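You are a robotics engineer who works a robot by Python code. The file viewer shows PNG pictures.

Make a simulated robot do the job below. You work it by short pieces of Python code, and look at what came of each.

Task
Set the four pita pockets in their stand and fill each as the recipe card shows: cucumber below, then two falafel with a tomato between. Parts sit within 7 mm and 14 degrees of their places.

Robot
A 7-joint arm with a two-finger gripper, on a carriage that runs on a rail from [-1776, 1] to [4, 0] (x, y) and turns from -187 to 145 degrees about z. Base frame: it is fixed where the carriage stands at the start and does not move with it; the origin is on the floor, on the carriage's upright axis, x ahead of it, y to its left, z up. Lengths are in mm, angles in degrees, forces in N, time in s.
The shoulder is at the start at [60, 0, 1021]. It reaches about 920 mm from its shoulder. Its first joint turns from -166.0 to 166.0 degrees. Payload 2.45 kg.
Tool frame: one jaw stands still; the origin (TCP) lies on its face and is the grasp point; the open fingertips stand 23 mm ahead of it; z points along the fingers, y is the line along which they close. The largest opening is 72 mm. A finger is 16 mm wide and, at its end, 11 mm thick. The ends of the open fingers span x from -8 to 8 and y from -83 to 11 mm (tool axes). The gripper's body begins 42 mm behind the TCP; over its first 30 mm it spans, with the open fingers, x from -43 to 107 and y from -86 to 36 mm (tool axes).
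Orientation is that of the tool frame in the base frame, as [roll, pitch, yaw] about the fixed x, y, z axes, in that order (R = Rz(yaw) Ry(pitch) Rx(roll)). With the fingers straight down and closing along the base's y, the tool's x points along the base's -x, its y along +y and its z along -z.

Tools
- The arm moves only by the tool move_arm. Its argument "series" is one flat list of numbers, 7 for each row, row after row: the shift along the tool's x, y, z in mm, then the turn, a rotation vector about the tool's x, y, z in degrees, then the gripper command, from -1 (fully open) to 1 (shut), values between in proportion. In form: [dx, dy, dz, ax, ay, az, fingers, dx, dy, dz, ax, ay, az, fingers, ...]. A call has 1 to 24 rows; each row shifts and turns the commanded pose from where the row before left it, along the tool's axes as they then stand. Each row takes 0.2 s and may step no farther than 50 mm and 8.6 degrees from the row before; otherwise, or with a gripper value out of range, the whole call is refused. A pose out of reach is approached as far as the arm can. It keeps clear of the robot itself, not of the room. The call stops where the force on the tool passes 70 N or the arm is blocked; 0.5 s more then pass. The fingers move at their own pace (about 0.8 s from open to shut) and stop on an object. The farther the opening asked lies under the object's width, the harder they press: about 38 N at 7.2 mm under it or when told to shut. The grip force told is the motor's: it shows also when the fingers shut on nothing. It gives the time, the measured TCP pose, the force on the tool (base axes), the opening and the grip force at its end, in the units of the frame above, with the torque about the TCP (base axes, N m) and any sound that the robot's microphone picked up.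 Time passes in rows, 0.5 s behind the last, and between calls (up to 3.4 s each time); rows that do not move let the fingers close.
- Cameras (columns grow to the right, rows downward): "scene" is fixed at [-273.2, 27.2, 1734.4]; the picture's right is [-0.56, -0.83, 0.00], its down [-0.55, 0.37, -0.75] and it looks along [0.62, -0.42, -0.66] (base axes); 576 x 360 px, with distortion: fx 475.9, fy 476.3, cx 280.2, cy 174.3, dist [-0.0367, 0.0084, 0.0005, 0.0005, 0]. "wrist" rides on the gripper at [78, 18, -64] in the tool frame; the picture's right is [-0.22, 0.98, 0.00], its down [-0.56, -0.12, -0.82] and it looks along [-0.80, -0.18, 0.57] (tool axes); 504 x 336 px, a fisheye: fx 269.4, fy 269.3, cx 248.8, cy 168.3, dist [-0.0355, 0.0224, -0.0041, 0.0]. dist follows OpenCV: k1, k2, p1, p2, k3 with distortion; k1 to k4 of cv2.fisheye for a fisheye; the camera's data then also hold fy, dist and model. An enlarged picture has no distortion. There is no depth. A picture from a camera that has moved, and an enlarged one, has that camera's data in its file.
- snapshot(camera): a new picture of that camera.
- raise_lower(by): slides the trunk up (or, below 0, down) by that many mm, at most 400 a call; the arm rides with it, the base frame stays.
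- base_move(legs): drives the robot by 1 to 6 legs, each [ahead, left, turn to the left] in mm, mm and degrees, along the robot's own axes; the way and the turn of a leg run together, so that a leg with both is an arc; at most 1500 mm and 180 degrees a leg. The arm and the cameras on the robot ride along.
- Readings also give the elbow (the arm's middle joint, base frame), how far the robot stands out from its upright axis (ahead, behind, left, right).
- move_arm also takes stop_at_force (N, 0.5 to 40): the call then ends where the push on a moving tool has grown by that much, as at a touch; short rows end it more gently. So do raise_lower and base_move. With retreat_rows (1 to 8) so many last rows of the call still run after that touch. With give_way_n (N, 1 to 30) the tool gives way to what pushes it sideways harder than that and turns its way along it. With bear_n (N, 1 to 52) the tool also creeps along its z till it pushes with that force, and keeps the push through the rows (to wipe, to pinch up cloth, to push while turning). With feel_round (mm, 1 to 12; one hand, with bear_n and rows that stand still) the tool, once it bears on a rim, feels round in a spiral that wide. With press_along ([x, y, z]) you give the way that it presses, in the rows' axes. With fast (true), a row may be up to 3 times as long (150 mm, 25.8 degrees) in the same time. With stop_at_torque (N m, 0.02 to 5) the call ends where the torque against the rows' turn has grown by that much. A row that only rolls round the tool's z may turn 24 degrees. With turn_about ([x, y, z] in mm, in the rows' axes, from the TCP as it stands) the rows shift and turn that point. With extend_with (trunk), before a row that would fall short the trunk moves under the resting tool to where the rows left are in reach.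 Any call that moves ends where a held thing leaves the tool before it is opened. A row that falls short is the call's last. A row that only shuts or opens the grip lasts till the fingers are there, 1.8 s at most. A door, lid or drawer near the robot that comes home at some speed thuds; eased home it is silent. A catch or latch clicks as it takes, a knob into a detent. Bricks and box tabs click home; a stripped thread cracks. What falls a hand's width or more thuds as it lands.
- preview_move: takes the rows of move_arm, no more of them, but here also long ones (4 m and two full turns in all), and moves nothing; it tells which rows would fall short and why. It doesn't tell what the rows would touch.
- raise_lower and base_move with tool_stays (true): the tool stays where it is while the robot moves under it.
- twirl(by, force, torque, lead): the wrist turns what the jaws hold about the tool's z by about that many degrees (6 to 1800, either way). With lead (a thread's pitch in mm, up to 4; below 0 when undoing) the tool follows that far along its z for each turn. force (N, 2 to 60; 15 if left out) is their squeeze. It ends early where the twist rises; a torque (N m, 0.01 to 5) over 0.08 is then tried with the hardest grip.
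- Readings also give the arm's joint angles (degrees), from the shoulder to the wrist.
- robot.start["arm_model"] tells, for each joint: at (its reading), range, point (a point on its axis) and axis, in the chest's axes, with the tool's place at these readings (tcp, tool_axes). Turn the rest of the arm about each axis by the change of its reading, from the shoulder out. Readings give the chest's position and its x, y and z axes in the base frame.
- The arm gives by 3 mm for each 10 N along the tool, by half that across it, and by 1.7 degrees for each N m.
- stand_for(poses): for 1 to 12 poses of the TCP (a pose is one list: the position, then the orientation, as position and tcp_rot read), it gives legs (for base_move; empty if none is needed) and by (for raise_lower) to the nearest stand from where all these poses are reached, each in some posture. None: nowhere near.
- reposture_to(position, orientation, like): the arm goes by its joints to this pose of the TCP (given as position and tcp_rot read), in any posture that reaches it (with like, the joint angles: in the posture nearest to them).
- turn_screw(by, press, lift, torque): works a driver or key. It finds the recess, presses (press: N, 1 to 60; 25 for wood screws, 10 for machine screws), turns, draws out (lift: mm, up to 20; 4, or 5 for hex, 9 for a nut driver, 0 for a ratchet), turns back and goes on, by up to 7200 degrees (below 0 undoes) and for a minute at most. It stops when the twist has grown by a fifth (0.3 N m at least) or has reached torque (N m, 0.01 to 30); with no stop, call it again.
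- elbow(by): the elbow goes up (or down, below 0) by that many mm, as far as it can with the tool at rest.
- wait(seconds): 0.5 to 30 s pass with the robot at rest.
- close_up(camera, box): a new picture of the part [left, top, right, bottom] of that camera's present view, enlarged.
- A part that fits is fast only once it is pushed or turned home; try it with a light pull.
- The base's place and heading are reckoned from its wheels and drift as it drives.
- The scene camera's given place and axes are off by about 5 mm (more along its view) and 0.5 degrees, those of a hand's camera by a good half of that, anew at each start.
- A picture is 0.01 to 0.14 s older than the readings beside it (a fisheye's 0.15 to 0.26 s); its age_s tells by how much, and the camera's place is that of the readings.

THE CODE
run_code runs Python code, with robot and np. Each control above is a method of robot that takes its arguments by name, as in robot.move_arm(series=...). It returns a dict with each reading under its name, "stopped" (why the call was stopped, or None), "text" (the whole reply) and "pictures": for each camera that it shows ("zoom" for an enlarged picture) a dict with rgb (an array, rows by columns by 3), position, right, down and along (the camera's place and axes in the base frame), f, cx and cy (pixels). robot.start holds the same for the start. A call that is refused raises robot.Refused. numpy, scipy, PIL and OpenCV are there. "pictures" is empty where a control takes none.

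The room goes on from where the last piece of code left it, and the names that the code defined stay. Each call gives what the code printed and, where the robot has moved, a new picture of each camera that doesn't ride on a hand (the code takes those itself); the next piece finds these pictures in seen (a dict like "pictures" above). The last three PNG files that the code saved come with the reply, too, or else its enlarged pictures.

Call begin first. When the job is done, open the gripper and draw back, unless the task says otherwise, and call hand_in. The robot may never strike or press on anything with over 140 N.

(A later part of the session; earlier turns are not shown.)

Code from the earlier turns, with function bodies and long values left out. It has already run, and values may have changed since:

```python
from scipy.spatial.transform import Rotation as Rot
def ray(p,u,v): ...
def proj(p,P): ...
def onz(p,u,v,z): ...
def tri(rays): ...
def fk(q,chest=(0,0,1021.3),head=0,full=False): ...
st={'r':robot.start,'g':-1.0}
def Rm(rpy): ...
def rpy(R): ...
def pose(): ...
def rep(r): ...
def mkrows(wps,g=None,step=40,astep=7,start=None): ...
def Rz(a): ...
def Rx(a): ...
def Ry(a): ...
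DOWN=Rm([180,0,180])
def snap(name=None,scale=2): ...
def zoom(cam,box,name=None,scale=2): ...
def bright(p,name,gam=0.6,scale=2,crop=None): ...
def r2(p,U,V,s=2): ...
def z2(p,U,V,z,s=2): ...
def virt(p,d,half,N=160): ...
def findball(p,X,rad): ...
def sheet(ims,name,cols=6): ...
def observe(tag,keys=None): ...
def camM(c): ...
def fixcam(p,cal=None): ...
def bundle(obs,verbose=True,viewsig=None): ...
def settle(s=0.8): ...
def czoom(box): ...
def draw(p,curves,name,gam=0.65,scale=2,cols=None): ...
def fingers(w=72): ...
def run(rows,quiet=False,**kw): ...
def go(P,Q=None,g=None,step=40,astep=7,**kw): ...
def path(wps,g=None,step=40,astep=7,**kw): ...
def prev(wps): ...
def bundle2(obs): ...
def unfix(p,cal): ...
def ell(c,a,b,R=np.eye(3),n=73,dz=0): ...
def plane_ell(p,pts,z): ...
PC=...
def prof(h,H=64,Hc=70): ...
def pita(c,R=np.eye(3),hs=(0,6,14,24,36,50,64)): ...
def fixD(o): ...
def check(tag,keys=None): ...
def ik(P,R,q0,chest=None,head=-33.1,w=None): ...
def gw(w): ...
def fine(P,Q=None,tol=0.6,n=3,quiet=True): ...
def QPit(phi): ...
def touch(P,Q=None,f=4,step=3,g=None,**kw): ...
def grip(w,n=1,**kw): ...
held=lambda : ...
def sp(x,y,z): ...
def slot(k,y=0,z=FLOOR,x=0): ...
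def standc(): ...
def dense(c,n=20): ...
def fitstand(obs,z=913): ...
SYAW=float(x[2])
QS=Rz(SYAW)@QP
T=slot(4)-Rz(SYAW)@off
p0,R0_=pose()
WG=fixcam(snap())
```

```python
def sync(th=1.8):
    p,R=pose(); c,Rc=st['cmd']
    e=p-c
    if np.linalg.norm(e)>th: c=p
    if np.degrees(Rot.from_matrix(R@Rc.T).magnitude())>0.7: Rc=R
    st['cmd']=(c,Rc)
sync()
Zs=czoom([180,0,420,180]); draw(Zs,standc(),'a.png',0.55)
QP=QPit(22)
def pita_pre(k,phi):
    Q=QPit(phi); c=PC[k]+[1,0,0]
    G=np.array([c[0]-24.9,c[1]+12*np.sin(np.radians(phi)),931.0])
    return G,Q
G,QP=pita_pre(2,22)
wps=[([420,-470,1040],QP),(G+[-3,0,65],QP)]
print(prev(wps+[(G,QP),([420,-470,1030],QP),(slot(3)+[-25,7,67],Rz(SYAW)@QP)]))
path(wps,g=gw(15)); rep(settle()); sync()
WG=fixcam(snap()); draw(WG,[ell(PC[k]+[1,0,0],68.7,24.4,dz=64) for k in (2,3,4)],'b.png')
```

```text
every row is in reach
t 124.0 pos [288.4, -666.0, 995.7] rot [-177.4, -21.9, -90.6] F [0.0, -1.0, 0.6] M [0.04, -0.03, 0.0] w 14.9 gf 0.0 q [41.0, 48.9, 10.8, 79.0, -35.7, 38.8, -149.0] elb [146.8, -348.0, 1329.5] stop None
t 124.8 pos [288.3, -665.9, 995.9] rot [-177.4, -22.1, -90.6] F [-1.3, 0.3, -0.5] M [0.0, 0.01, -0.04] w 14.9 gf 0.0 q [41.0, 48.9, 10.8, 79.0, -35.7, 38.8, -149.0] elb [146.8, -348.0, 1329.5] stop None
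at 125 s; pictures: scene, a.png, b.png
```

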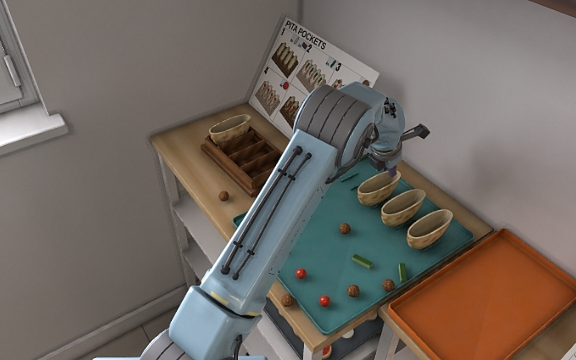

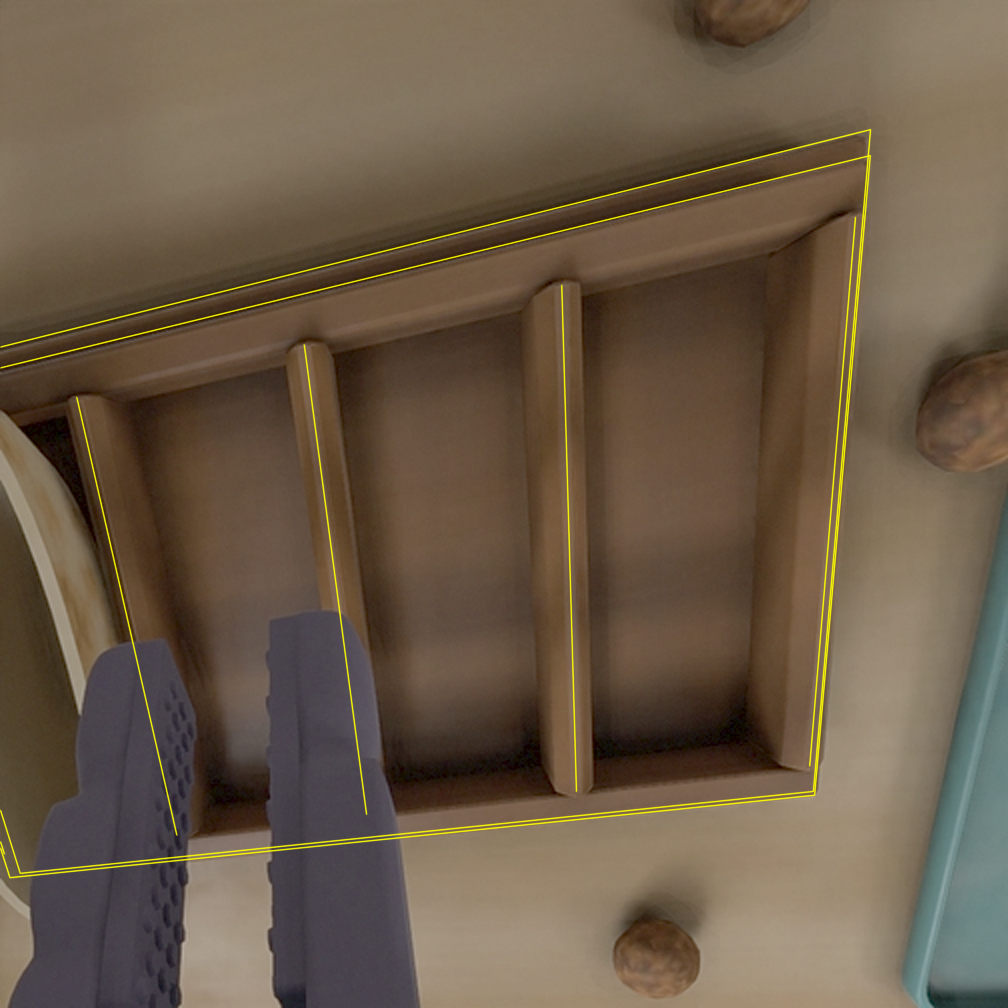

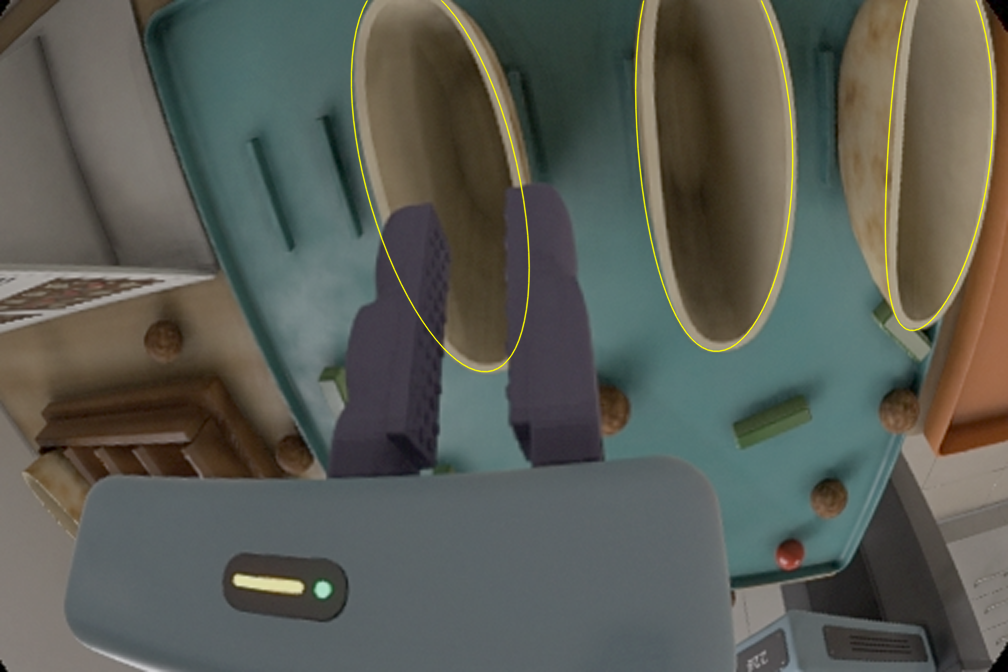

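```python
SC=np.array([640.2,-477.6]); PITCH=55.8; FLOOR=881.0
G[0]-=1
go(G+[-3,0,31],QP,step=15,quiet=True)
r=touch(G+[-3,0,0],QP); 
assert not r['stopped']
go(G+[-0.5,0,0],QP,step=2)
grip(0.0,2); pg=pose()[0]
go(G+[0,0,14],QP,step=4,quiet=True)
go(G+[0,0,55],QP,step=10,quiet=True); rep(settle())
off=np.array([25.2,PC[2][1]-pg[1],864.5-pg[2]]); print(off)
WG=fixcam(snap()); p,R=pose()
draw(WG,[ell(p+off,68.7,24.4,dz=64)],'a.png')
QS=Rz(SYAW)@QP; T=slot(3)-Rz(SYAW)@off; print(T)
path([([310,-630,1035],QP),([420,-470,1035],QP),([600,-470,1030],QS),(T+[0,0,72],QS)],step=25); rep(settle()); sync()
WG=fixcam(snap()); draw(WG,[dense(c) for c in standc()],'b.png',0.55)
```

```text
t 128.6 pos [290.8, -662.5, 930.4] rot [-177.4, -22.0, -90.6] F [-0.2, 0.2, -0.5] M [0.01, 0.03, -0.01] w 14.9 gf 0.0 q [39.3, 54.2, 8.3, 80.8, -36.3, 30.6, -142.9] elb [161.8, -366.2, 1299.6] stop None
t 129.4 pos [292.3, -662.8, 931.0] rot [-177.4, -22.0, -90.6] F [0.3, -0.3, 0.0] M [0.02, -0.01, 0.02] w 14.9 gf 0.1 q [39.1, 54.2, 8.3, 80.5, -36.4, 31.0, -142.9] elb [163.8, -366.9, 1298.2] stop None
t 130.3 pos [292.3, -662.8, 930.9] rot [-177.4, -22.0, -90.6] F [-0.6, 0.7, -0.1] M [0.02, -0.01, 0.0] w 4.3 gf 35.6 q [39.1, 54.2, 8.3, 80.5, -36.4, 31.0, -142.8] elb [163.8, -366.9, 1298.2] stop None
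t 133.7 pos [293.5, -663.8, 984.7] rot [-177.4, -22.0, -90.6] F [-0.1, -0.1, -0.7] M [-0.02, 0.0, -0.03] w 4.3 gf 35.5 q [39.4, 49.5, 8.8, 79.4, -33.8, 37.2, -148.9] elb [157.7, -346.8, 1325.3] stop None
[ 25.2  -5.9 -66.4]
[ 642.5 -471.5  945.4]
t 138.4 pos [643.5, -469.1, 1016.8] rot [-177.4, -22.0, -86.9] F [-0.3, 0.9, 0.0] M [0.0, 0.02, -0.02] w 4.3 gf 35.6 q [1.2, 59.8, 4.7, 50.3, -42.7, 67.0, -133.1] elb [359.2, -237.2, 1258.5] stop None
t 139.2 pos [643.5, -469.1, 1016.7] rot [-177.5, -21.9, -86.9] F [-0.4, -0.3, -0.1] M [-0.01, 0.01, -0.03] w 4.3 gf 36.2 q [1.2, 59.8, 4.7, 50.3, -42.7, 66.9, -133.1] elb [359.2, -237.2, 1258.5] stop None
at 139 s; pictures: scene, a.png, b.png
```

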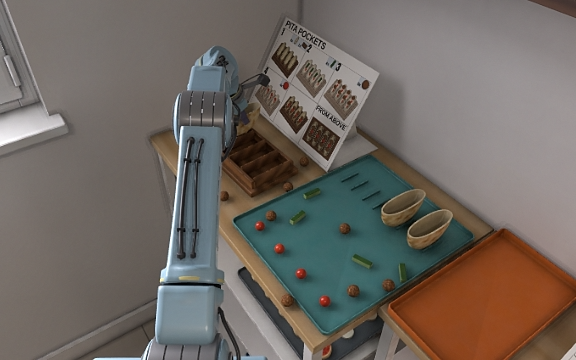

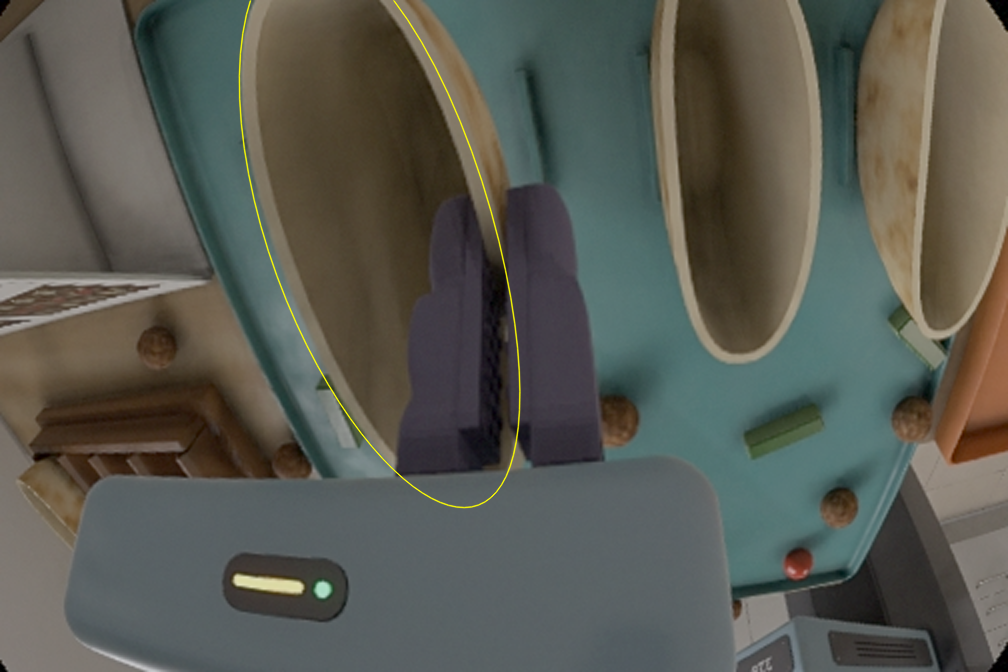

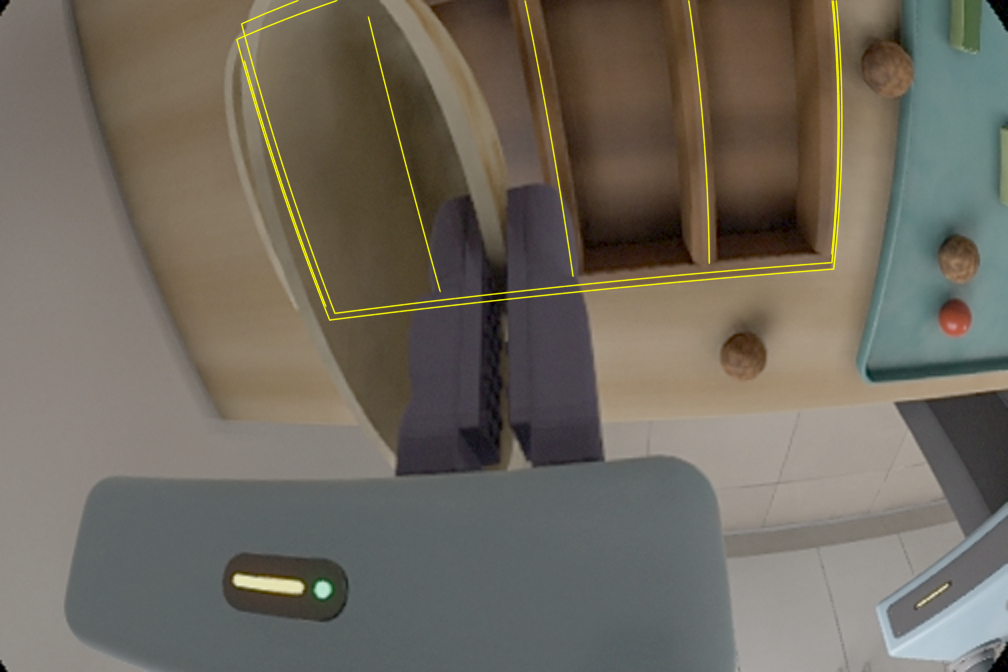

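```python
def seat(T,Q):
    go(T+[0,0,36],Q,step=10,quiet=True)
    r=touch(T+[0,0,10],Q,f=3,step=2,quiet=True)
    if r['stopped']: return False
    settle(0.5); sync(1.5)
    r=touch(T+[0,0,-5],Q,f=4,step=1)
    r=settle(); rep(r); print('dz',pose()[0]-T)
    return abs(pose()[0][2]-T[2])<3
def letgo(Q):
    p0=pose()[0]; st['cmd']=(p0,st['cmd'][1])
    grip(13,2,quiet=True)
    go(p0+[-3,0,1],Q,step=2,quiet=True)
    go(p0+[-3.5,0,40],Q,step=6,quiet=True); settle(0.5); sync()
T[2]=FLOOR-off[2]
ok=seat(T+[0.3,0,0],QS); print(ok)
if ok:
    letgo(QS)
    go([600,-480,1040],QS,step=20); settle(); sync()
WG=fixcam(snap()); draw(WG,[dense(c) for c in standc()]+[ell(slot(k),68.7,24.4,Rz(SYAW),dz=64) for k in (3,4)],'a.png',0.6)
```

```text
!! stopped in row 15: the force on the tool changed by as much as was asked; the commanded pose now lies on the row's line, as far along as the tool got
t 147.6 pos [643.2, -472.4, 946.0] rot [-177.5, -22.1, -87.0] F [0.4, -0.5, 0.3] M [-0.02, 0.0, 0.03] w 4.3 gf 35.8 q [1.4, 64.6, 4.4, 52.7, -42.2, 58.8, -127.5] elb [367.5, -248.1, 1227.7] stop stopped in row 15: the force on the tool changed by as much as was asked; the commanded pose now lies on the row's line, as far along as the tool got
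t 148.4 pos [643.2, -472.4, 946.0] rot [-177.5, -22.1, -87.0] F [0.7, -0.2, 0.9] M [-0.02, 0.01, -0.01] w 4.3 gf 35.9 q [1.4, 64.6, 4.4, 52.7, -42.2, 58.8, -127.5] elb [367.5, -248.1, 1227.7] stop None
dz [ 0.4 -0.9 -1.4]
True
t 153.5 pos [599.1, -479.5, 1040.7] rot [-177.9, -21.7, -87.2] F [0.2, 0.3, 0.2] M [0.01, -0.01, 0.01] w 12.7 gf 0.0 q [4.6, 52.7, 5.2, 61.0, -41.8, 62.6, -132.5] elb [328.4, -241.8, 1304.3] stop None
at 154 s; pictures: scene, a.png
```

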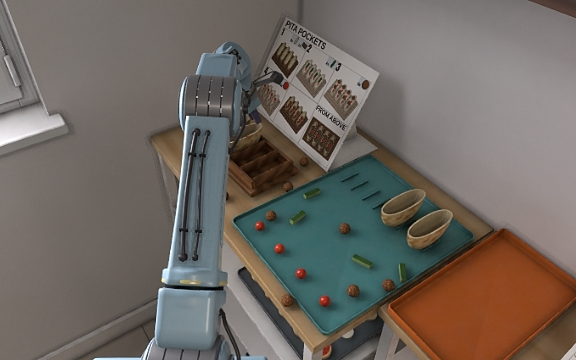

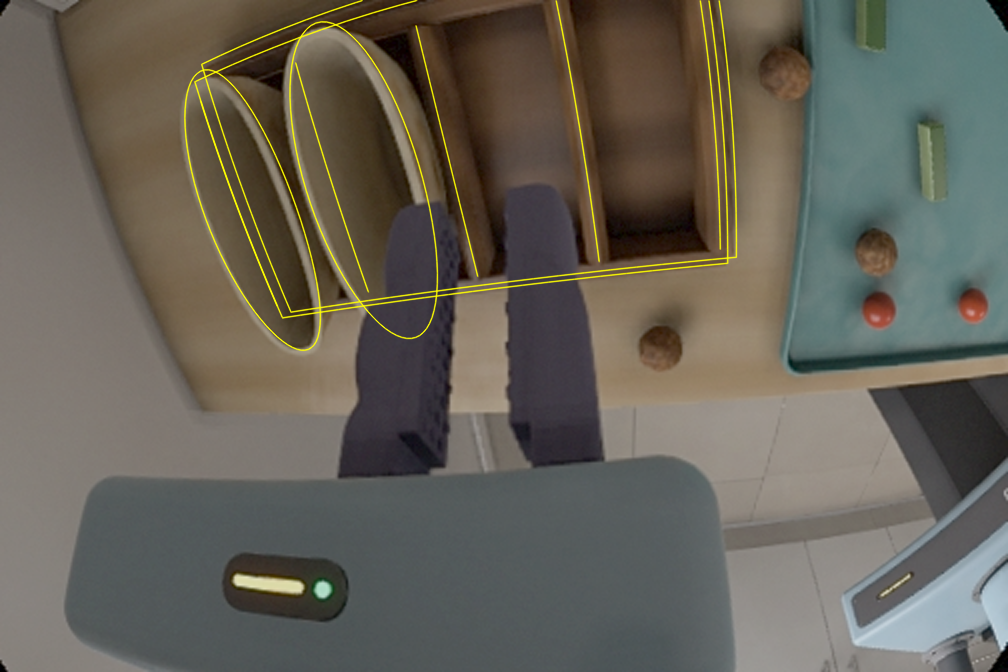

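```python
QP=Ry(-2)@Rx(-5)@Rz(-90)@DOWN
G=np.array([PC[3][0]-20.2,PC[3][1]+1,931.0])
wps=[([450,-450,1060],Rx(-10)@DOWN),([300,-520,1040],QP),(G+[3,0,65],QP)]
print(prev(wps+[(G,QP),([420,-470,1030],QP),(slot(2)+[-20,0,67],Rz(SYAW)@QP)]))
path(wps,g=gw(15)); rep(settle()); sync()
WG=fixcam(snap()); draw(WG,[ell(PC[k],68.7,24.4,dz=64) for k in (3,4)],'b.png')
```

```text
every row is in reach
t 161.5 pos [214.1, -667.1, 996.0] rot [178.2, 4.7, 90.0] F [0.3, 0.3, -0.6] M [-0.05, -0.04, 0.01] w 15.3 gf 0.0 q [30.2, 53.8, -25.0, 69.3, 6.8, 66.7, -19.4] elb [192.9, -351.3, 1302.0] stop None
t 162.3 pos [214.2, -667.1, 996.1] rot [178.2, 4.8, 90.0] F [0.5, 0.1, -0.5] M [0.01, -0.01, 0.02] w 15.3 gf 0.1 q [30.1, 53.7, -25.0, 69.5, 6.8, 66.5, -19.3] elb [192.1, -350.8, 1300.1] stop None
at 162 s; pictures: scene, b.png
```

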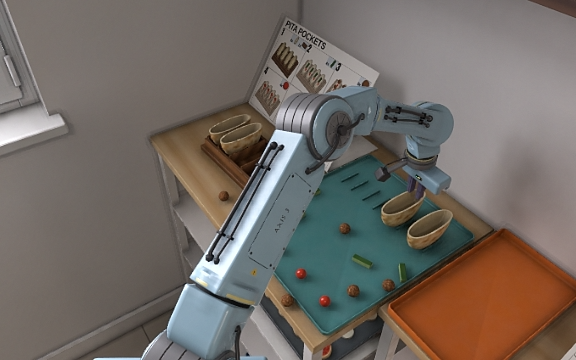

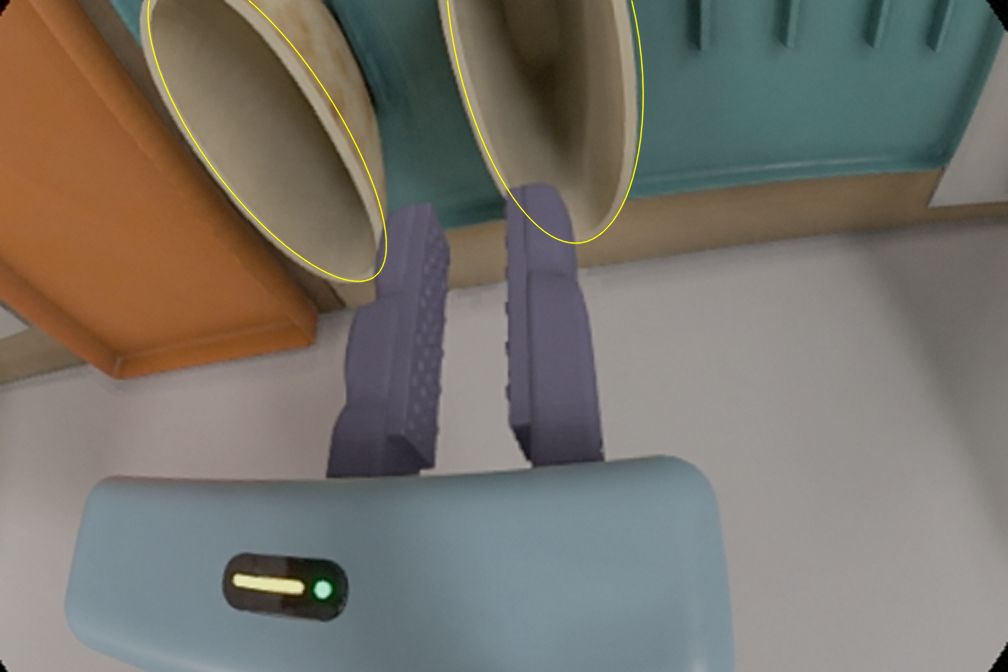

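```python
G[0]-=1.7
go(G+[3,0,31],QP,step=15,quiet=True)
r=touch(G+[3,0,0],QP); 
assert not r['stopped']
go(G+[0.5,0,0],QP,step=2)
grip(0.0,2); pg=pose()[0]
go(G+[0,0,14],QP,step=4,quiet=True)
go(G+[0,0,55],QP,step=10,quiet=True); rep(settle())
off=np.array([20.6,PC[3][1]-pg[1],864.5-pg[2]]); print(off)
WG=fixcam(snap()); p,R=pose()
draw(WG,[ell(p+off,68.7,24.4,dz=64)],'a.png')
QS=Rz(SYAW)@QP; FLOOR=880.0; T=slot(2)-Rz(SYAW)@off; print(T)
path([([230,-630,1035],QP),([400,-470,1035],QP),([550,-480,1030],QS),(T+[0,0,72],QS)],step=25); rep(settle()); sync()
WG=fixcam(snap()); draw(WG,[dense(c) for c in standc()]+[ell(slot(k),68.7,24.4,Rz(SYAW),dz=64) for k in (3,4)],'b.png',0.55)
```

```text
t 166.0 pos [212.8, -668.7, 933.9] rot [178.2, 4.8, 90.0] F [0.3, 0.6, -0.9] M [0.0, 0.03, -0.01] w 15.3 gf 0.0 q [31.1, 58.5, -23.1, 71.2, 10.8, 58.7, -18.4] elb [196.3, -368.5, 1271.9] stop None
t 166.7 pos [209.6, -667.8, 932.9] rot [178.1, 4.8, 90.0] F [-0.4, 0.5, 1.0] M [-0.01, 0.02, -0.03] w 15.3 gf 0.1 q [31.3, 58.3, -23.0, 71.5, 10.9, 58.5, -18.6] elb [193.5, -368.4, 1273.6] stop None
t 167.7 pos [209.7, -667.8, 933.0] rot [178.1, 4.8, 90.0] F [-0.8, 0.4, -0.1] M [0.0, 0.02, 0.01] w 4.1 gf 35.1 q [31.3, 58.3, -23.0, 71.5, 10.9, 58.5, -18.6] elb [193.5, -368.4, 1273.6] stop None
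t 171.1 pos [209.4, -667.4, 987.5] rot [178.2, 4.8, 90.0] F [0.1, -0.4, -0.5] M [-0.06, -0.02, 0.01] w 4.1 gf 35.2 q [30.9, 54.1, -24.2, 70.1, 7.1, 65.0, -19.3] elb [193.2, -353.0, 1296.6] stop None
[ 20.6  -0.9 -68.5]
[ 591.7 -479.8  947.5]
t 175.9 pos [591.3, -480.5, 1021.2] rot [178.1, 4.6, 93.4] F [-0.2, -0.2, -0.7] M [-0.01, -0.04, -0.01] w 4.1 gf 35.6 q [-3.9, 61.1, -27.5, 49.0, -0.2, 82.5, 12.9] elb [365.5, -231.3, 1258.2] stop None
t 176.7 pos [591.1, -480.4, 1021.3] rot [178.1, 4.6, 93.5] F [0.3, 0.2, -0.3] M [0.0, 0.04, 0.0] w 4.1 gf 35.2 q [-3.9, 61.0, -27.5, 49.1, -0.2, 82.4, 12.8] elb [370.3, -230.0, 1255.5] stop None
at 177 s; pictures: scene, a.png, b.png
```

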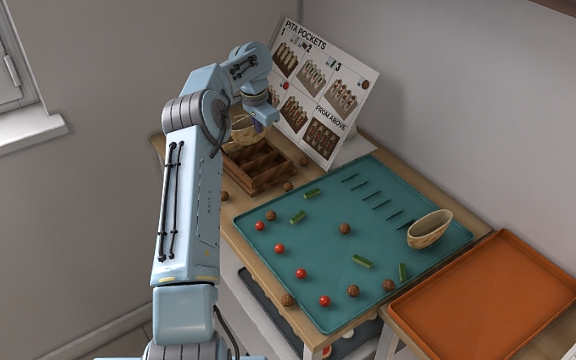

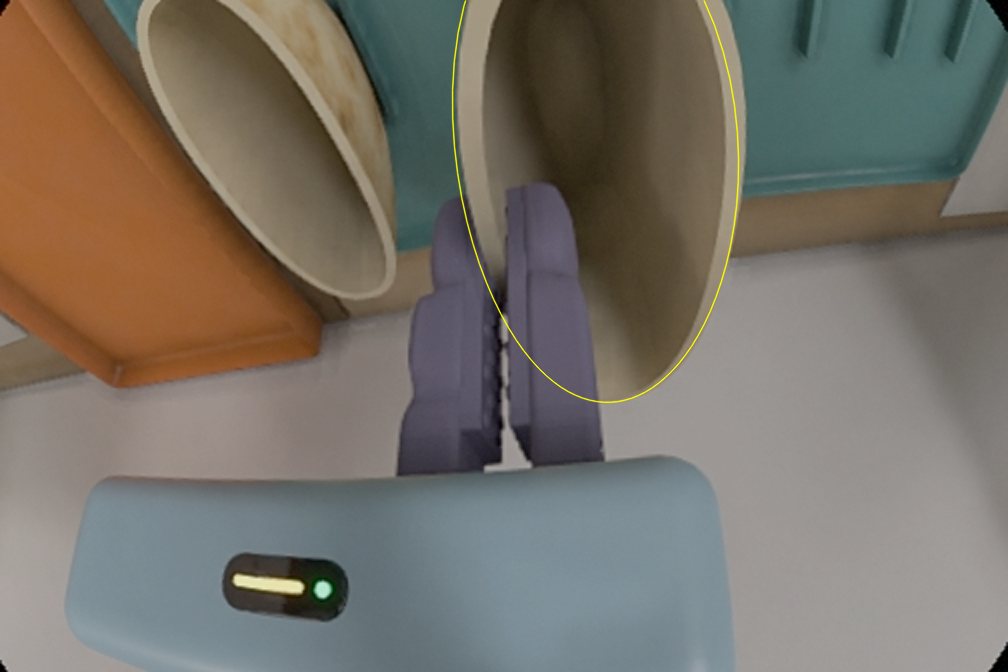

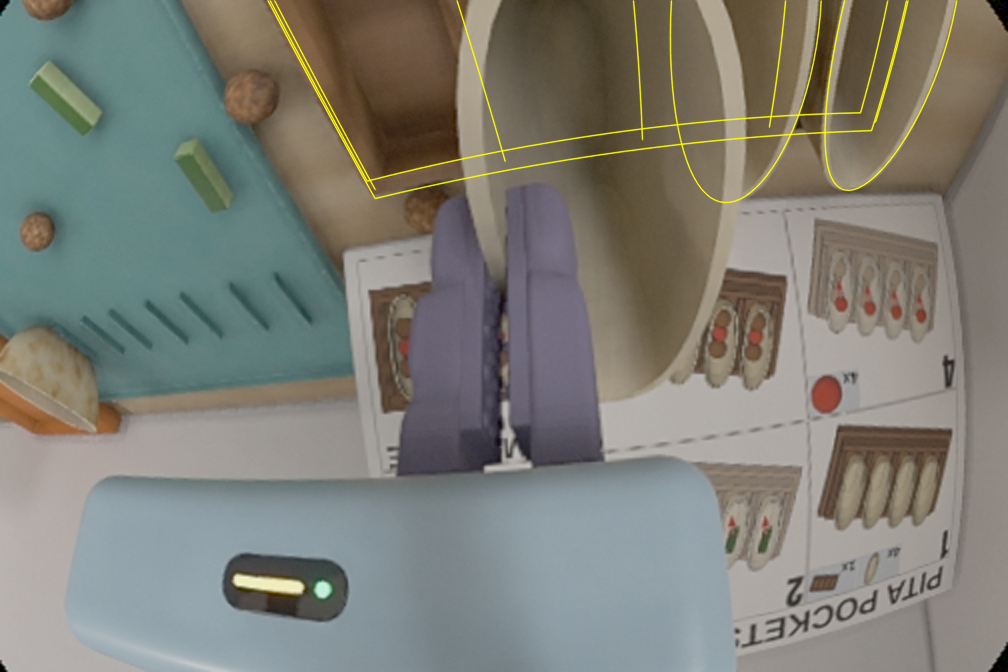

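```python
def letgo(Q,s=-1):
    p0=pose()[0]; st['cmd']=(p0,st['cmd'][1])
    grip(13,2,quiet=True)
    go(p0+[3*s,0,1],Q,step=2,quiet=True)
    go(p0+[3.5*s,0,40],Q,step=6,quiet=True); settle(0.5); sync()
ok=seat(T+[-0.8,0.8,0],QS); print(ok)
if ok:
    letgo(QS,1)
    go([540,-430,1040],QS,step=20); settle(); sync()
    WG=fixcam(snap()); draw(WG,[dense(c) for c in standc()]+[ell(slot(k),68.7,24.4,Rz(SYAW),dz=64) for k in (2,3,4)],'a.png',0.6)
    G=np.array([PC[4][0]-20.2-1.7,PC[4][1]+1,931.0])
    wps=[([300,-520,1040],QP),(G+[3,0,65],QP)]
    print(prev(wps+[(G,QP)]))
    path(wps,g=gw(15)); rep(settle()); sync()
    WG=fixcam(snap()); draw(WG,[ell(PC[4]+[-1.7,0,0],68.7,24.4,dz=64)],'b.png')
```

```text
!! stopped in row 12: the force on the tool changed by as much as was asked; the commanded pose now lies on the row's line, as far along as the tool got
t 184.4 pos [590.3, -478.6, 949.9] rot [178.0, 4.6, 93.5] F [1.3, -0.5, 0.9] M [-0.05, -0.01, -0.02] w 4.1 gf 35.9 q [-4.1, 64.8, -25.8, 53.8, 4.3, 72.0, 15.6] elb [377.0, -231.3, 1233.7] stop stopped in row 12: the force on the tool changed by as much as was asked; the commanded pose now lies on the row's line, as far along as the tool got
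t 185.2 pos [590.3, -478.6, 949.9] rot [178.0, 4.6, 93.5] F [-0.3, 0.3, 0.8] M [-0.01, -0.02, -0.02] w 4.1 gf 35.4 q [-4.1, 64.8, -25.8, 53.8, 4.3, 72.0, 15.6] elb [377.0, -231.3, 1233.7] stop None
dz [-0.6  0.4  2.4]
True
t 190.0 pos [540.2, -429.9, 1042.7] rot [178.0, 5.2, 93.5] F [0.1, -0.9, -0.2] M [0.0, 0.01, -0.02] w 12.9 gf 0.1 q [-9.7, 47.5, -27.7, 74.7, 2.7, 67.6, 15.1] elb [339.3, -178.5, 1337.4] stop None
every row is in reach
t 193.8 pos [129.8, -668.7, 996.1] rot [178.2, 5.3, 90.1] F [0.0, 0.6, 0.5] M [-0.01, 0.06, 0.0] w 16.0 gf 0.1 q [37.9, 51.2, -23.2, 74.5, 7.1, 62.7, -26.0] elb [147.1, -355.3, 1315.0] stop None
t 194.6 pos [129.5, -668.5, 996.8] rot [178.3, 5.4, 89.9] F [0.6, -0.3, 0.5] M [-0.03, 0.0, -0.02] w 16.0 gf 0.1 q [37.9, 51.1, -23.2, 74.6, 7.2, 62.5, -25.9] elb [146.8, -356.1, 1312.9] stop None
at 195 s; pictures: scene, a.png, b.png
```

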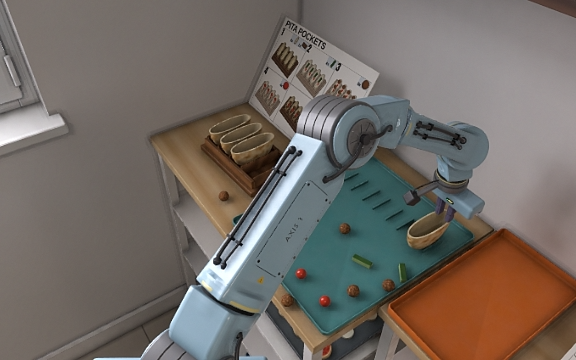

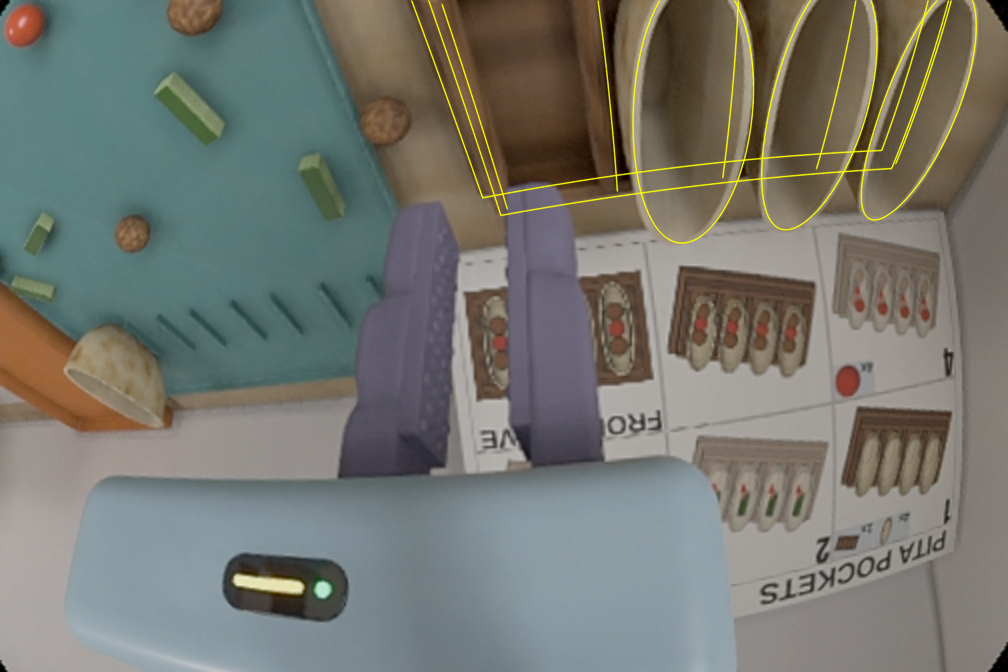

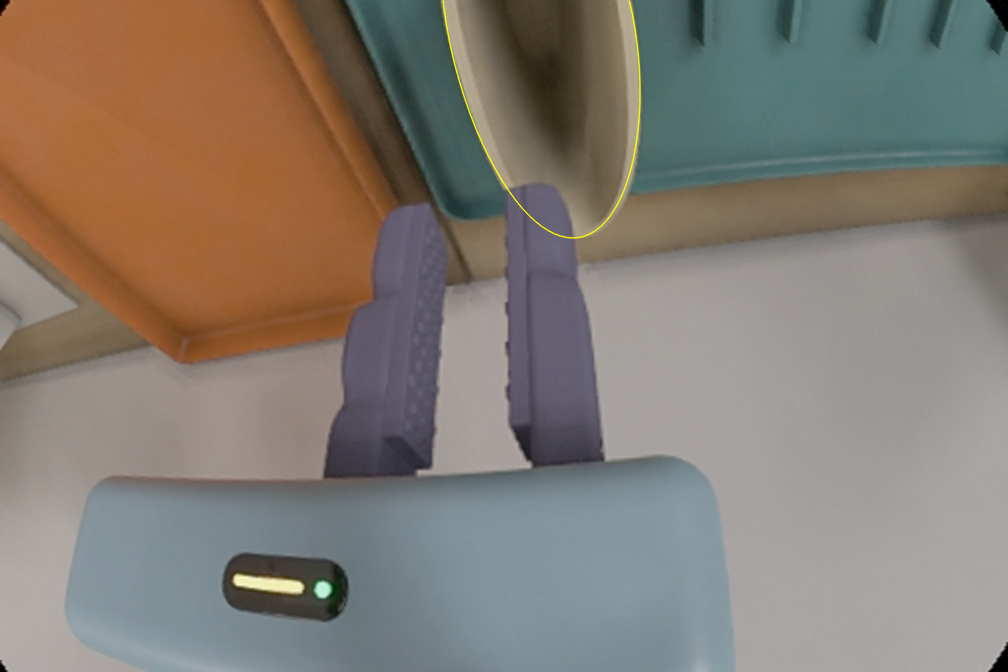

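```python
r=touch(G+[3,0,0],QP,step=4); 
assert not r['stopped']
go(G+[0.5,0,0],QP,step=2)
grip(0.0,2); pg=pose()[0]
go(G+[0,0,14],QP,step=4,quiet=True)
go(G+[0,0,55],QP,step=10,quiet=True); rep(settle())
off=np.array([21.5,PC[4][1]-pg[1],864.5-pg[2]]); print(off)
WG=fixcam(snap()); p,R=pose()
draw(WG,[ell(p+off,68.7,24.4,dz=64)],'a.png')
QS=Rz(SYAW)@QP; FLOOR=880.5; T=slot(1)-Rz(SYAW)@off; print(T)
path([([160,-630,1035],QP),([400,-470,1035],QP),([500,-480,1030],QS),(T+[0,0,72],QS)],step=25); rep(settle()); sync()
WG=fixcam(snap()); draw(WG,[dense(c) for c in standc()]+[ell(slot(k),68.7,24.4,Rz(SYAW),dz=64) for k in (2,3,4)],'b.png',0.55)
```

```text
t 198.5 pos [128.7, -669.0, 932.6] rot [178.3, 5.2, 90.0] F [0.4, 1.3, 0.4] M [-0.02, -0.03, -0.01] w 16.0 gf 0.0 q [38.8, 56.0, -21.2, 76.3, 11.3, 54.6, -25.0] elb [151.8, -376.9, 1285.3] stop None
t 199.1 pos [126.6, -668.9, 932.6] rot [178.3, 5.4, 89.9] F [0.6, 0.5, 0.1] M [-0.03, -0.02, -0.02] w 16.0 gf 0.0 q [39.0, 56.0, -21.1, 76.4, 11.3, 54.5, -25.2] elb [148.1, -377.0, 1285.2] stop None
t 200.1 pos [126.4, -669.4, 932.7] rot [178.3, 5.4, 89.9] F [0.5, -0.2, -0.7] M [0.0, 0.0, 0.0] w 3.8 gf 34.9 q [39.0, 56.1, -21.1, 76.2, 11.3, 54.6, -25.2] elb [148.1, -377.0, 1285.2] stop None
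t 203.5 pos [127.5, -669.1, 986.6] rot [178.3, 5.4, 89.9] F [0.6, 0.0, 0.0] M [0.0, 0.03, 0.03] w 3.8 gf 35.4 q [38.4, 51.7, -22.5, 75.0, 7.4, 61.2, -25.7] elb [145.8, -359.7, 1311.9] stop None
[ 21.5   0.7 -68.2]
[ 535.3 -485.   947.2]
t 208.3 pos [536.3, -486.6, 1018.6] rot [178.3, 5.1, 93.5] F [0.5, -0.8, -0.2] M [0.02, -0.03, 0.01] w 3.8 gf 35.0 q [-3.0, 53.9, -26.2, 65.1, 2.0, 71.2, 11.3] elb [345.7, -220.4, 1301.2] stop None
t 209.1 pos [536.0, -486.6, 1018.8] rot [178.3, 5.1, 93.5] F [0.0, -0.2, 0.2] M [0.04, 0.05, -0.01] w 3.8 gf 34.8 q [-3.0, 53.8, -26.2, 65.2, 2.1, 71.2, 11.2] elb [345.7, -220.4, 1301.2] stop None
at 209 s; pictures: scene, a.png, b.png
```

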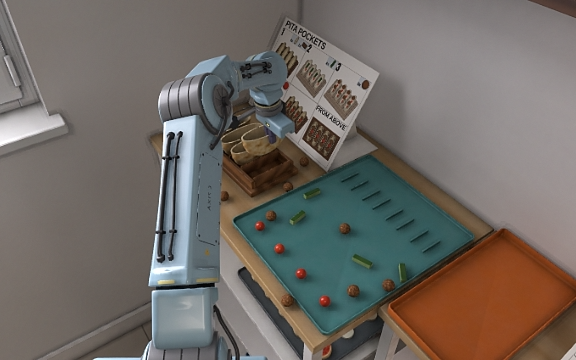

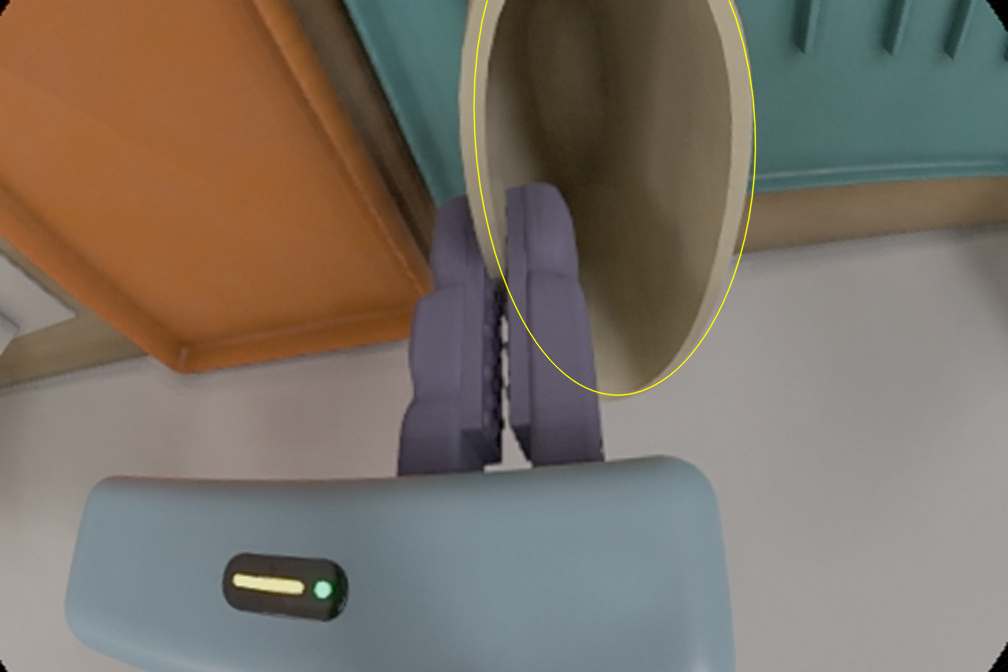

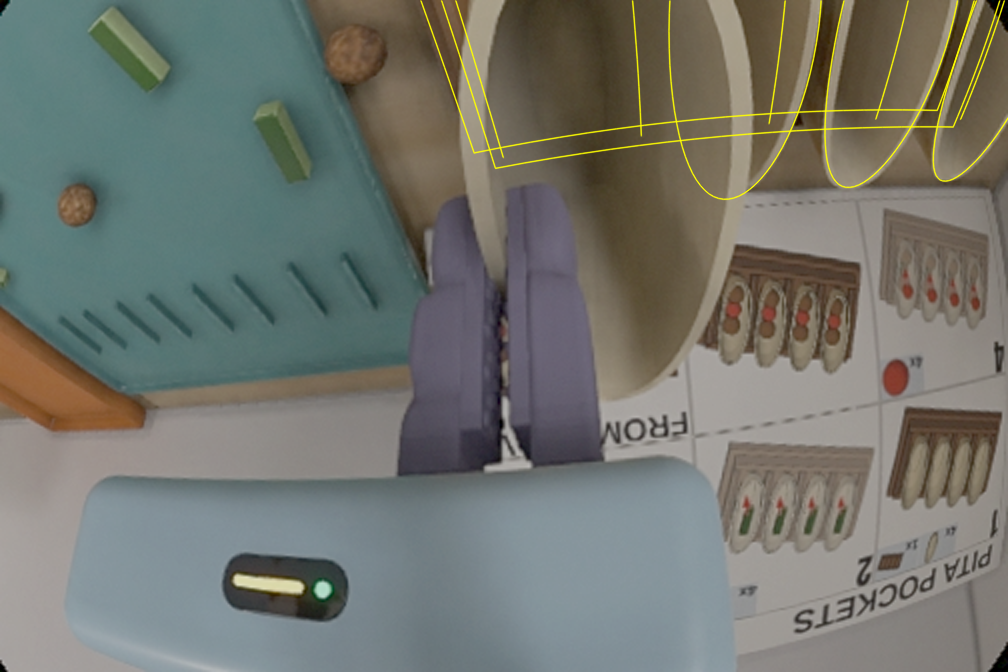

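```python
ok=seat(T+[0.5,1.5,0.5],QS); print(ok)
if ok:
    letgo(QS,1)
    go([540,-470,1040],QS,step=20,quiet=True)
    QV=Rx(-25)@Rz(-90)@DOWN
    print(prev([([590,-420,1090],Rz(-90)@Ry(25)@DOWN)]))
    go([585,-400,1080],Rz(-90)@Ry(15)@DOWN,g=-1); rep(settle()); sync()
    WG=fixcam(snap()); draw(WG,[ell(slot(k),68.7,24.4,Rz(SYAW),dz=64) for k in (1,2,3,4)],'a.png',0.6)
```

```text
!! stopped in row 13: the force on the tool changed by as much as was asked; the commanded pose now lies on the row's line, as far along as the tool got
t 216.8 pos [536.3, -484.8, 948.0] rot [178.2, 5.2, 93.6] F [-0.3, -0.5, -0.1] M [-0.01, -0.05, 0.0] w 3.8 gf 35.7 q [-2.6, 58.6, -24.3, 68.3, 6.6, 61.7, 13.3] elb [359.1, -228.6, 1269.4] stop stopped in row 13: the force on the tool changed by as much as was asked; the commanded pose now lies on the row's line, as far along as the tool got
t 217.6 pos [536.3, -484.8, 948.0] rot [178.2, 5.2, 93.6] F [-0.3, 0.1, 0.2] M [-0.04, 0.0, 0.05] w 3.8 gf 35.3 q [-2.6, 58.6, -24.3, 68.3, 6.6, 61.7, 13.3] elb [359.1, -228.6, 1269.4] stop None
dz [ 0.5 -1.3  0.3]
True
every row is in reach
t 223.3 pos [585.3, -401.3, 1079.1] rot [-179.8, -15.0, 90.0] F [0.0, -0.7, -1.1] M [0.03, 0.01, -0.01] w 71.6 gf 0.1 q [-2.9, 55.6, -20.7, 49.2, -6.8, 107.6, 8.4] elb [348.4, -223.1, 1288.0] stop None
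t 224.1 pos [585.2, -401.2, 1079.3] rot [-179.9, -15.1, 90.1] F [0.4, -0.1, 0.4] M [0.01, 0.01, -0.02] w 71.6 gf 0.0 q [-2.9, 55.6, -20.6, 49.2, -6.7, 107.6, 8.3] elb [348.4, -223.1, 1288.0] stop None
at 224 s; pictures: scene, a.png
```

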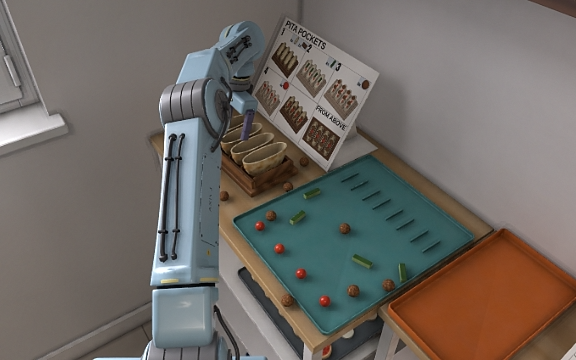

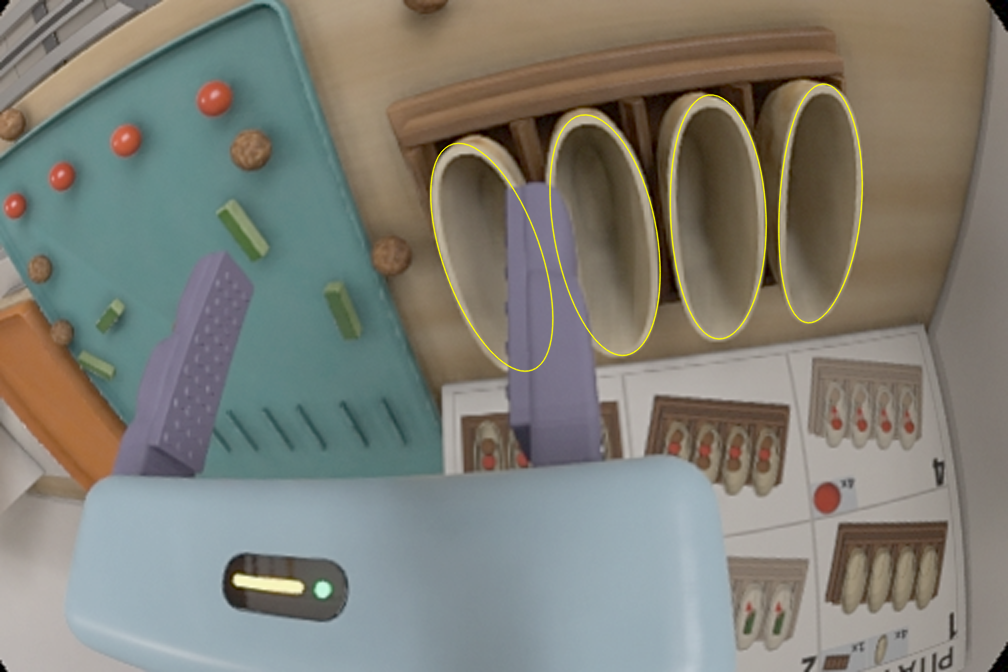

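```python
from scipy.optimize import minimize
HS=np.array([0,3,6,10,14,20,26,32,40,48,56,64.]);SS=np.array([.51,.58,.625,.685,.735,.805,.875,.915,.955,.975,.99,1.0])
def inner(h):
    s=np.interp(h,HS,SS);k=1-np.clip(h,0,64)/64
    return 68.7*s-3.7-5*k,24.4*s-3.3-1*k
def clr(P):
    # clearance of points (pita frame) to inner wall; above the rim: distance to the rim edge
    a,b=inner(P[:,2]); q=np.sqrt((P[:,0]/b)**2+(P[:,1]/a)**2)+1e-9
    g=np.sqrt((P[:,0]/b**2)**2+(P[:,1]/a**2)**2)/q+1e-9
    d=(1-q)/g
    up=P[:,2]-64
    d=np.where(up>0,np.hypot(np.clip(d,0,None),up),d)
    return np.minimum(d,P[:,2]-3.5)
def fpts(w):
    pts=[]
    for z in np.linspace(23,-42,45):
        t=np.interp(z,[-42,5,23],[14,13,11])
        for x in(-8,8):
            for y in (t,0,-w,-w-t): pts.append((x,y,z))
    return np.array(pts)
BODY=np.array([(x,y,-42) for x in(-43,25) for y in(-86,36)]+[(87,5,-51),(87,33,-51),(107,20,-66)],float)
SH=np.array([50.3,-32.7,1095.])
def toolR(th,ph,ps=0): return Rx(-ph)@Ry(-th)@Rz(ps)@DOWN   # stand frame
def evalp(k,c,th,ph,ps,wd,zc,op=3.2):
    R=toolR(th,ph,ps); tcp=np.array(c)-R@np.array([0,-wd/2,zc])
    cl=clr(fpts(wd+op)@R.T+tcp).min()
    bd=(BODY@R.T+tcp)[:,2].min()-64
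    T=slot(k)+Rz(SYAW)@tcp; Rw=Rz(SYAW)@R
    reach=np.linalg.norm(T-181.6*Rw[:,2]-SH)
    return cl,bd,reach,T,Rw
def best(k,y,h0,wd,zc,rmax=728,m=1.0,xmax=2.0,wph=0.1):
    out=None
    for x0 in ([h0+10,5,5,0,0],[h0+15,8,15,0,0],[h0+5,0,0,0,0],[h0+15,3,25,0,0]):
        e=lambda v:evalp(k,[v[3],y,v[0]],v[1],v[2],v[4],wd,zc)
        s=minimize(lambda v:v[0]+0.02*abs(v[1])+wph*abs(v[2])+0.3*abs(v[3])+0.05*abs(v[4]),x0,method='COBYLA',options=dict(maxiter=600,rhobeg=2),
          constraints=[dict(type='ineq',fun=lambda v:np.array([e(v)[0]-m,e(v)[1]-4,rmax-e(v)[2],v[0]-h0,xmax-abs(v[3]),1-abs(v[4])]))])
        if s.maxcv<0.1 and (out is None or s.fun<out.fun): out=s
    return out.x if out is not None else None
for k in (1,2,3,4):
    for nm,y,h0,wd,zc in [('cuc',0,10,45,24.5),('fal+',23,29,26.4,19),('fal-',-23,29,26.4,19),('tom',0,46,23,19)]:
        v=best(k,y,h0,wd,zc)
        print(k,nm,None if v is None else 'drop %.1f th %.1f ph %.1f dx %.1f'%(v[0]-h0,v[1],v[2],v[3]), '' if v is None else np.round(evalp(k,[v[3],y,v[0]],v[1],v[2],v[4],wd,zc)[:3],1))
```

```text
1 cuc drop 5.0 th 0.0 ph 2.0 dx 0.0 [  1.1  15.4 656.8]
1 fal+ drop 5.0 th 0.0 ph 0.0 dx 0.0 [  1.5  31.  652.6]
1 fal- drop 0.0 th 0.4 ph 18.8 dx -0.0 [  1.    6.7 639.3]
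1 tom drop 0.0 th 1.9 ph -0.3 dx -0.0 [ 11.   41.8 666.1]
2 cuc drop 5.0 th 0.0 ph 2.0 dx 0.0 [  1.1  15.4 698.4]
2 fal+ drop 5.0 th 0.0 ph 0.0 dx 0.0 [  1.5  31.  694.4]
2 fal- drop 0.0 th 0.4 ph 18.8 dx -0.0 [  1.    6.7 681.8]
2 tom drop 0.0 th 1.9 ph -0.3 dx -0.0 [ 11.   41.8 706.6]
3 cuc drop 10.0 th 5.0 ph 5.0 dx 0.0 [  2.3  14.7 721.1]
3 fal+ drop 8.1 th 5.0 ph 4.8 dx -0.6 [  1.5  27.4 713.7]
3 fal- drop 5.6 th 7.8 ph 14.0 dx -0.7 [  1.   14.1 714.9]
3 tom drop 0.0 th 10.3 ph -0.6 dx 0.0 [  7.4  35.5 727.2]
4 cuc drop 23.5 th 9.7 ph 18.8 dx 2.0 [  1.    7.9 728. ]
4 fal+ drop 16.9 th 14.8 ph 7.9 dx 2.0 [  1.   20.6 728. ]
4 fal- drop 11.6 th 13.5 ph 21.9 dx -2.0 [  1.2   4.  728. ]
4 tom drop 0.0 th 16.1 ph 12.6 dx -0.0 [  3.1  14.5 728. ]
at 224 s; pictures: none, as the robot has not moved
```

```python
def best(k,y,h0,wd,zc,rmax=728,m=0.8,xs=(-2,-1,0,1,2),op=2.5,wph=0.15,bm=4):
    out=None; F=fpts(wd+op)
    for th in range(0,24,1):
      for ph in range(-6,32,2):
        R=toolR(th,ph); FR=F@R.T; Rw=Rz(SYAW)@R; bz=(BODY@R.T)[:,2].min()
        for dx in xs:
            t0=np.array([dx,y,h0])-R@np.array([0,-wd/2,zc])
            reach=np.linalg.norm(slot(k)+Rz(SYAW)@t0-181.6*Rw[:,2]-SH)
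            if reach>rmax: continue
            base=0.03*th+wph*abs(ph)+0.5*abs(dx)
            if out is not None and base>out[0]: continue
            for dh in np.arange(max(0,64+bm-bz-t0[2]),40,0.5):
                if out is not None and base+dh>out[0]: break
                if clr(FR+t0+[0,0,dh]).min()>=m: out=(base+dh,dh,th,ph,dx,reach); break
    return out
for k in (1,2,3,4):
    for nm,y,h0,wd,zc in [('cuc',0,10,45,24.5),('fal+',23,29,26.4,19),('fal-',-23,29,26.4,19),('tom',0,46,23,19)]:
        print(k,nm,np.round(best(k,y,h0,wd,zc),1))
CU={1:(np.array([424.1,-542.7]),89.),2:(np.array([375.5,-462.8]),103.6),3:(np.array([181.5,-504.8]),21.8),4:(np.array([107.2,-557.4]),140.9)}
def cuc(c,ang,z0=864.5,H=13,L=45,Wd=12.5):
    R=Rz(ang); 
    return [np.array([(L/2*a,Wd/2*b,z) for a,b in[(1,1),(1,-1),(-1,-1),(-1,1),(1,1)]])@R.T+[c[0],c[1],0] for z in(z0,z0+H)]
path([([450,-420,1060],Rz(-45)@DOWN),([350,-470,990],DOWN)]); rep(settle()); sync()
Zc2=czoom([130,0,330,200]); draw(Zc2,cuc(*CU[1])+cuc(*CU[2]),'a.png',0.55)
```

```text
1 cuc [  4.8   4.5   0.    2.    0.  656.8]
1 fal+ [  1.9   1.    0.   -6.    0.  667.1]
1 fal- [  2.4   0.    0.   16.    0.  646.4]
1 tom [  0.    0.    0.    0.    0.  670.2]
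2 cuc [  4.8   4.5   0.    2.    0.  698.4]
2 fal+ [  1.9   1.    0.   -6.    0.  708. ]
2 fal- [  2.4   0.    0.   16.    0.  688.6]
2 tom [  0.    0.    0.    0.    0.  710.9]
3 cuc [  5.3   4.2  10.    2.    1.  714.6]
3 fal+ [  2.2   1.    9.   -6.    0.  726.3]
3 fal- [  2.5   0.    2.   16.    0.  727. ]
3 tom [  0.3   0.   10.    0.    0.  726.6]
4 cuc [ 29.7  25.5   9.   20.    2.  728. ]
4 fal+ [ 20.1  17.8  16.    6.    2.  727.9]
4 fal- [ 16.9  12.4  15.   20.   -2.  727.8]
4 tom [  1.3   0.   23.    4.    0.  727.5]
t 227.2 pos [352.2, -469.9, 988.5] rot [179.8, 0.0, -180.0] F [-0.4, -1.0, 0.0] M [-0.02, -0.04, 0.0] w 71.6 gf 0.2 q [21.6, 38.6, -1.4, 98.7, -11.6, 49.9, -69.9] elb [213.9, -264.6, 1382.5] stop None
t 228.0 pos [352.3, -469.7, 988.6] rot [179.8, 0.0, 179.9] F [-0.6, -0.5, -0.9] M [0.0, -0.01, 0.02] w 71.6 gf 0.0 q [21.5, 38.6, -1.5, 98.7, -11.6, 49.9, -69.8] elb [213.9, -264.6, 1382.5] stop None
at 228 s; pictures: scene, a.png
```

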